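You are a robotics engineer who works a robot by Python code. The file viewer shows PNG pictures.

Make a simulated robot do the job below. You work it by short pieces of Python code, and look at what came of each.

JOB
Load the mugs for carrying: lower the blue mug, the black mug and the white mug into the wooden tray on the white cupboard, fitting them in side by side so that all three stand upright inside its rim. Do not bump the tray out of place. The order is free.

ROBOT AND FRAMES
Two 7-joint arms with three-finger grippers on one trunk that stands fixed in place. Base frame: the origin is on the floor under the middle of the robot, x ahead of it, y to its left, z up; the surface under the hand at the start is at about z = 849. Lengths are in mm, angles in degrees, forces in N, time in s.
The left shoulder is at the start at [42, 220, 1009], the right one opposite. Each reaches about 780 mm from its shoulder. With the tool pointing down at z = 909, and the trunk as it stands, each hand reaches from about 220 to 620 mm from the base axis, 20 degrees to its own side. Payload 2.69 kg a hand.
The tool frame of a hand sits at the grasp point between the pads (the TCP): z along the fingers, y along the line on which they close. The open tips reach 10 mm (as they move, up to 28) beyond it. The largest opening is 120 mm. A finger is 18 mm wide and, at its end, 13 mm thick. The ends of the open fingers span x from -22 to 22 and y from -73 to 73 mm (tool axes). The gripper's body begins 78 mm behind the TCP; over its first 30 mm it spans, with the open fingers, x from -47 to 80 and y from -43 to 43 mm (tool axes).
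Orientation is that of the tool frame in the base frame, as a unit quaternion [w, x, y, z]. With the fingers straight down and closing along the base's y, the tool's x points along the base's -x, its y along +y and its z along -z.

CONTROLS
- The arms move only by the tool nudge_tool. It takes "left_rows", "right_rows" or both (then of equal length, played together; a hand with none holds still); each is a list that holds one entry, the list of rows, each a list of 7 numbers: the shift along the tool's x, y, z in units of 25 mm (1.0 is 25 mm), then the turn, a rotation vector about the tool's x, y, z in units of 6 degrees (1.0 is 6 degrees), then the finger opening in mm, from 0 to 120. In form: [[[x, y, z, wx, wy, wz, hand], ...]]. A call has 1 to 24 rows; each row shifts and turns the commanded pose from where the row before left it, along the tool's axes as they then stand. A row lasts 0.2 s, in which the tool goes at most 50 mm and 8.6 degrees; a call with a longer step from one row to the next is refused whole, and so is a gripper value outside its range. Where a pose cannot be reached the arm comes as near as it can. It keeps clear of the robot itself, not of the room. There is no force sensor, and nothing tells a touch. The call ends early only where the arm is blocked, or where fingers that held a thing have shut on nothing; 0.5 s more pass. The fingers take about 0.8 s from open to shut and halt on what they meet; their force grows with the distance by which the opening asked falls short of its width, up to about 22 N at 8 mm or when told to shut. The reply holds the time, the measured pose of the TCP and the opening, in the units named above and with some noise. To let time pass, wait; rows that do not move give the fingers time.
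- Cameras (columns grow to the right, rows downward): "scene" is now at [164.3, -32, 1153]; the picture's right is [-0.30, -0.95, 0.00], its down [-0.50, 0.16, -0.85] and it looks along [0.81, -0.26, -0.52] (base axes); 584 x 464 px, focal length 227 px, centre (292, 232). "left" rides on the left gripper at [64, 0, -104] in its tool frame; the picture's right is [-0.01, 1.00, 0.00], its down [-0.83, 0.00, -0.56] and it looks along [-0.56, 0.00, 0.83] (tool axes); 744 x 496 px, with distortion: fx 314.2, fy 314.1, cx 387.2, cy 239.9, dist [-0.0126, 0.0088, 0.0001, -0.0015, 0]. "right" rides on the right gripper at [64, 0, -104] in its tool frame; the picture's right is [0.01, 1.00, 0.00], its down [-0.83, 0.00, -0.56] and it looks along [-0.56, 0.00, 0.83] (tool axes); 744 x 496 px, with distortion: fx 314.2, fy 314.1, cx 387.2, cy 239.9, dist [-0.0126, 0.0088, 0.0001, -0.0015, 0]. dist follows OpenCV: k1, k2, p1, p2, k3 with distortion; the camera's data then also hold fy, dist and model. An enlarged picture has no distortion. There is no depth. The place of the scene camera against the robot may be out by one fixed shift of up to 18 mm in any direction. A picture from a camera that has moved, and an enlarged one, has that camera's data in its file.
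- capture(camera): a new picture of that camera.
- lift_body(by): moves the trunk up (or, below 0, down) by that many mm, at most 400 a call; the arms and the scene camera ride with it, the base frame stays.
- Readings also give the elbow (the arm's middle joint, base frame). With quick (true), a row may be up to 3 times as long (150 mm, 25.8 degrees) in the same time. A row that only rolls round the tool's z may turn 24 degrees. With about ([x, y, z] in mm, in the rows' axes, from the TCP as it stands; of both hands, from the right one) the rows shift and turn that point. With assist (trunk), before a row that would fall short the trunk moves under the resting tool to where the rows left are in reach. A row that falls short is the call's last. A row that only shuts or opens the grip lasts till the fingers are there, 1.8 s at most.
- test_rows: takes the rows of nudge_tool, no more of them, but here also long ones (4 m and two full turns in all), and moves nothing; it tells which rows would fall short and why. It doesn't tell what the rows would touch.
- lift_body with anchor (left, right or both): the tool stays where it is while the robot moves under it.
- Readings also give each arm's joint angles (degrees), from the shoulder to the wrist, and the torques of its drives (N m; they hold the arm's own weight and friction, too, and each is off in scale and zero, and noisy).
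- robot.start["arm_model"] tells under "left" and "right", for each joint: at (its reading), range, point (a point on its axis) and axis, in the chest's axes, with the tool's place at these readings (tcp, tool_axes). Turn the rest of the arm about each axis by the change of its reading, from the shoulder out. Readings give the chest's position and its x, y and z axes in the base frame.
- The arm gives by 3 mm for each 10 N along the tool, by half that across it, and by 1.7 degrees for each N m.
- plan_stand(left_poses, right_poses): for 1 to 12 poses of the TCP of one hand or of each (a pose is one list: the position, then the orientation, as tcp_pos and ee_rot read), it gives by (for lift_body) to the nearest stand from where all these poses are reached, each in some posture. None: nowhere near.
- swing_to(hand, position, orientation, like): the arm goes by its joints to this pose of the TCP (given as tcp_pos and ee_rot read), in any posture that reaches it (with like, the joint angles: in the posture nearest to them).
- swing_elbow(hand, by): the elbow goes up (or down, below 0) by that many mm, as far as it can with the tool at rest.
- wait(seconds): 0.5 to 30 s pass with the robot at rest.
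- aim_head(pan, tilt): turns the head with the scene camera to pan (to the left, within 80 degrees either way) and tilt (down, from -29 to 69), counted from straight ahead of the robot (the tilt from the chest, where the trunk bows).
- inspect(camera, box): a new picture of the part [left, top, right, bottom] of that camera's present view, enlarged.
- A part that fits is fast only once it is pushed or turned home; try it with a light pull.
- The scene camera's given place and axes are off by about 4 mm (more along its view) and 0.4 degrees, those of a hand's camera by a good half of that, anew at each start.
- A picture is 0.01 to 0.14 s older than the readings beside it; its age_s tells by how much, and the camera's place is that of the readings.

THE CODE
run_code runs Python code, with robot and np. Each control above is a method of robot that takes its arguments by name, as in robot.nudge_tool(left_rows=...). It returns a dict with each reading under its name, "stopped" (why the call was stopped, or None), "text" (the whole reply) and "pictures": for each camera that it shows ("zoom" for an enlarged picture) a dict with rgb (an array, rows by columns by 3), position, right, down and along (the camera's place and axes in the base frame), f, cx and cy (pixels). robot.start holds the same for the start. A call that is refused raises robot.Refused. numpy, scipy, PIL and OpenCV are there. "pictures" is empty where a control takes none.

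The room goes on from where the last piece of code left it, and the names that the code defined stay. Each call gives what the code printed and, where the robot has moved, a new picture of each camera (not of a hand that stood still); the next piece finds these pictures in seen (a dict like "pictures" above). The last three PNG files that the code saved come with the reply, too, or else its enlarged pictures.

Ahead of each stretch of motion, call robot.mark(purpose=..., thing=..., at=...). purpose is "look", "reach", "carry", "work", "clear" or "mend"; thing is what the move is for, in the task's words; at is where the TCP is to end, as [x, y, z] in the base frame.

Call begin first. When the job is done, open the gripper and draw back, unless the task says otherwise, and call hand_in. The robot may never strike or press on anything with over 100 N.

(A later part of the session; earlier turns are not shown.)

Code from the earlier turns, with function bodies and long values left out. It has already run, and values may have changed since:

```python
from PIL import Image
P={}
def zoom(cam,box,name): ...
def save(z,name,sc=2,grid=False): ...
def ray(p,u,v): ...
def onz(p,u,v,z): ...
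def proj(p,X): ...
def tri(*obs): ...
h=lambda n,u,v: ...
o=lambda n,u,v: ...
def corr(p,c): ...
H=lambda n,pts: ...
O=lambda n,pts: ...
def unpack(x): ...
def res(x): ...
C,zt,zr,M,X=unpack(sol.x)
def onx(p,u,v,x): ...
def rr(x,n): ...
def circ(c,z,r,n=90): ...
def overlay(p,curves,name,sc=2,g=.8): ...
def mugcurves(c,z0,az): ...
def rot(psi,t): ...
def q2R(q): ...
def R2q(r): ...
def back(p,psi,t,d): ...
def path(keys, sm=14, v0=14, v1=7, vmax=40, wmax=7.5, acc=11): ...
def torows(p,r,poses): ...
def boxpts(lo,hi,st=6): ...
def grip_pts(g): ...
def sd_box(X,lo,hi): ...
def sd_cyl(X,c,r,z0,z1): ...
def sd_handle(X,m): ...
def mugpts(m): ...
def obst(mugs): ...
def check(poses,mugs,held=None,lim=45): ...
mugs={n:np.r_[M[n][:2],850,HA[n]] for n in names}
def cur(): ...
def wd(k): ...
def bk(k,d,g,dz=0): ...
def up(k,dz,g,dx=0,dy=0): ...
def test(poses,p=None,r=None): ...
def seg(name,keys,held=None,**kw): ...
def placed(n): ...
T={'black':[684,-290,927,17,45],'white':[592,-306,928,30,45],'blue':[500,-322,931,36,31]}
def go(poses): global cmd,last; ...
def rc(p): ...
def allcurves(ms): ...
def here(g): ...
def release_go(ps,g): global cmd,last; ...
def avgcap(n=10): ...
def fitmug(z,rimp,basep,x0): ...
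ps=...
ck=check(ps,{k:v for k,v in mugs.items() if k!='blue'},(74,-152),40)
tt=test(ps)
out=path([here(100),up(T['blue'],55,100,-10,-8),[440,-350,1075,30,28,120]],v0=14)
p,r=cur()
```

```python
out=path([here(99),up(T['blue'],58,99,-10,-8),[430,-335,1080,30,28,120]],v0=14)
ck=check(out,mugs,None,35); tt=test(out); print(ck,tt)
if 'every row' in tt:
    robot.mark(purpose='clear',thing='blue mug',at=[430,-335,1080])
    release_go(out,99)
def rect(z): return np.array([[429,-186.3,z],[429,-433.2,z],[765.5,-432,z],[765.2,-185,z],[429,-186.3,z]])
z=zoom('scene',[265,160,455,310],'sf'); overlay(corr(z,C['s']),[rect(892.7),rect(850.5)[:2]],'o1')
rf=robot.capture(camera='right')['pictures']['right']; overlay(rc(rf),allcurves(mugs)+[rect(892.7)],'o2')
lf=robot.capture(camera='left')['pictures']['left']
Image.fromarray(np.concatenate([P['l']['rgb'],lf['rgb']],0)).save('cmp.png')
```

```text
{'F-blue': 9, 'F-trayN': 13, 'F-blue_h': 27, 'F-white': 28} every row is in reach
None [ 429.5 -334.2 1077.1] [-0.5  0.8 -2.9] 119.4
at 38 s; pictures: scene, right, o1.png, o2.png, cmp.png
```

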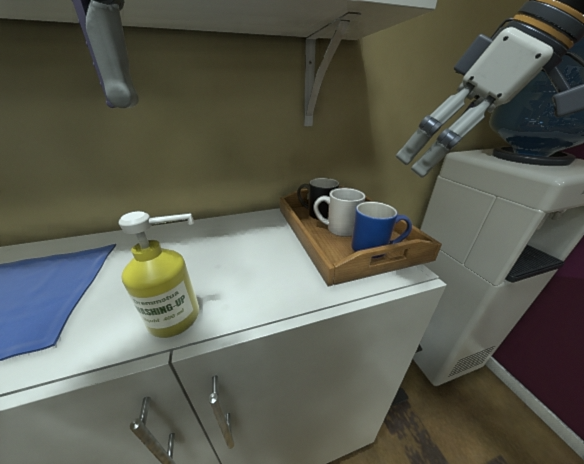

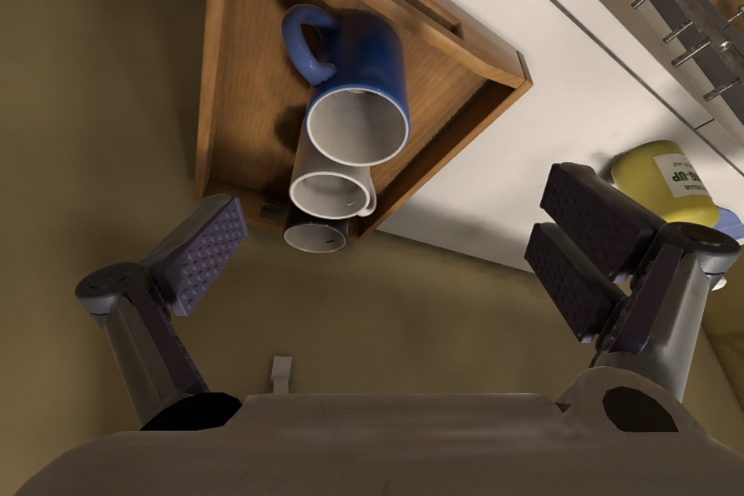

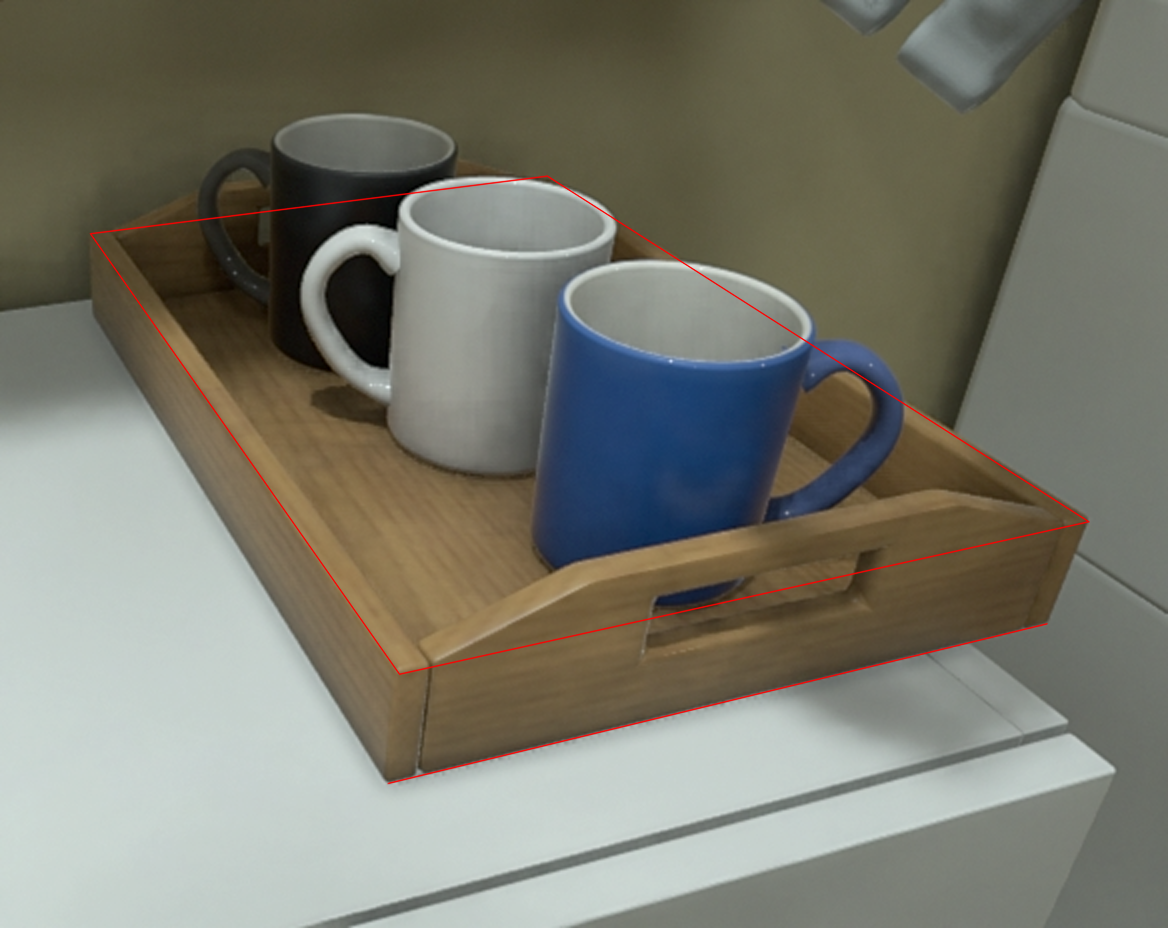

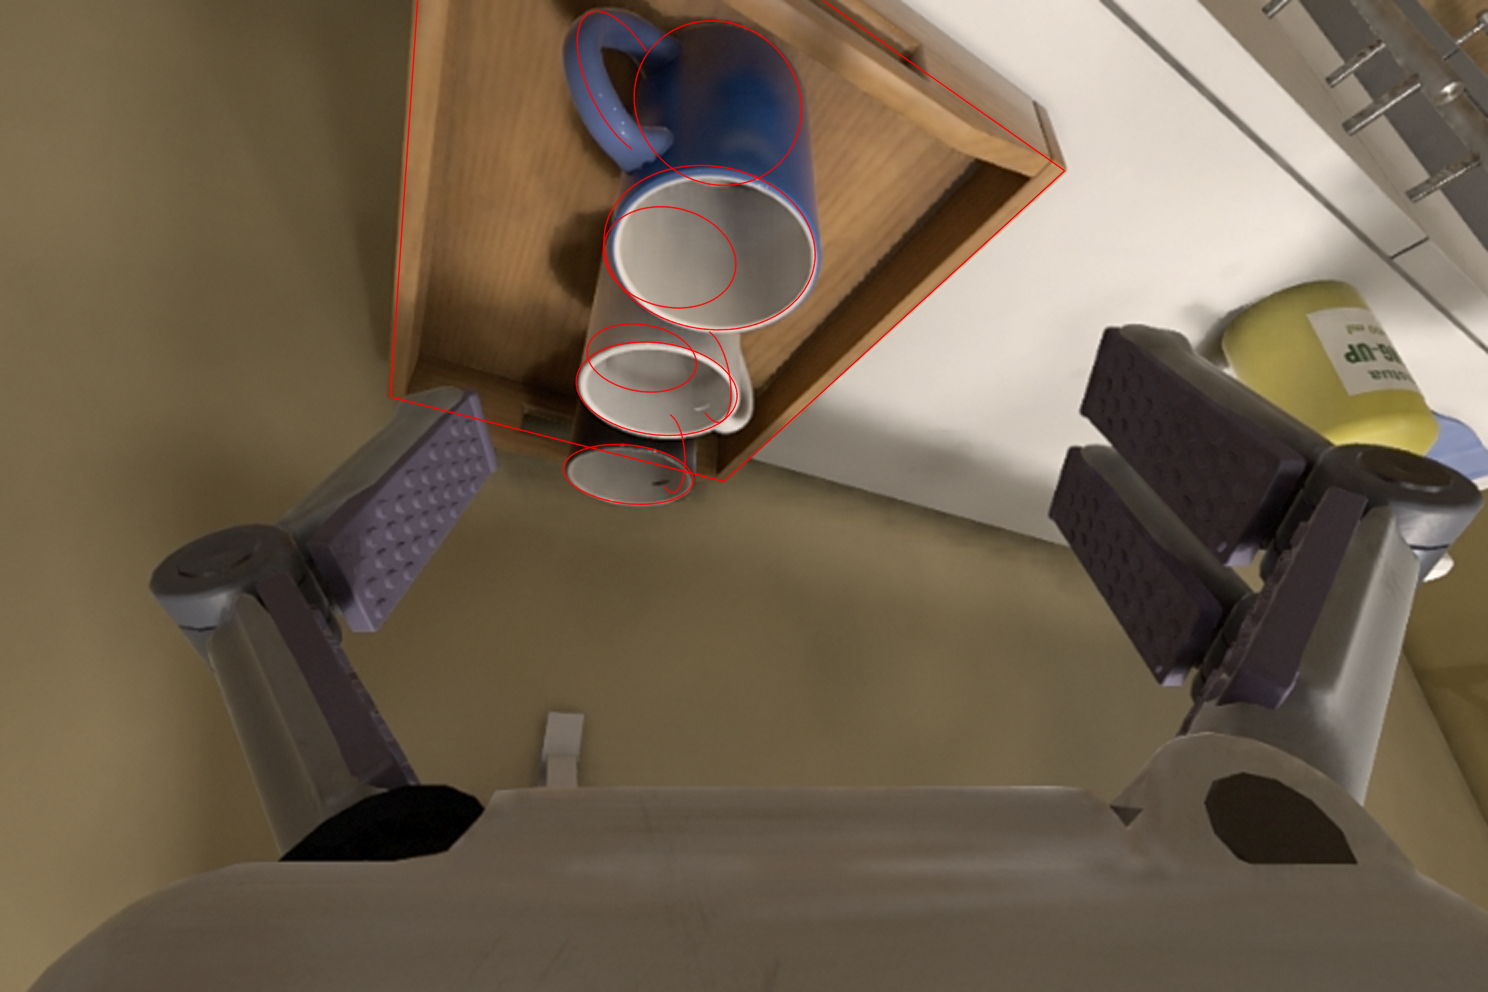

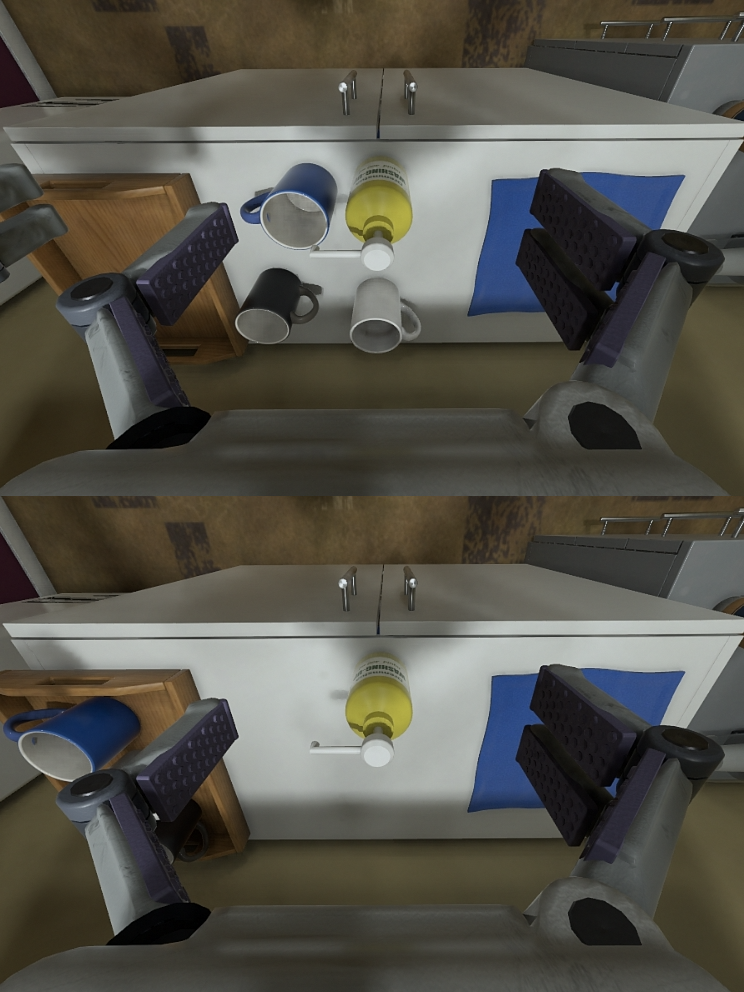

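Request:
hand_in()

```text
Handed in.
```

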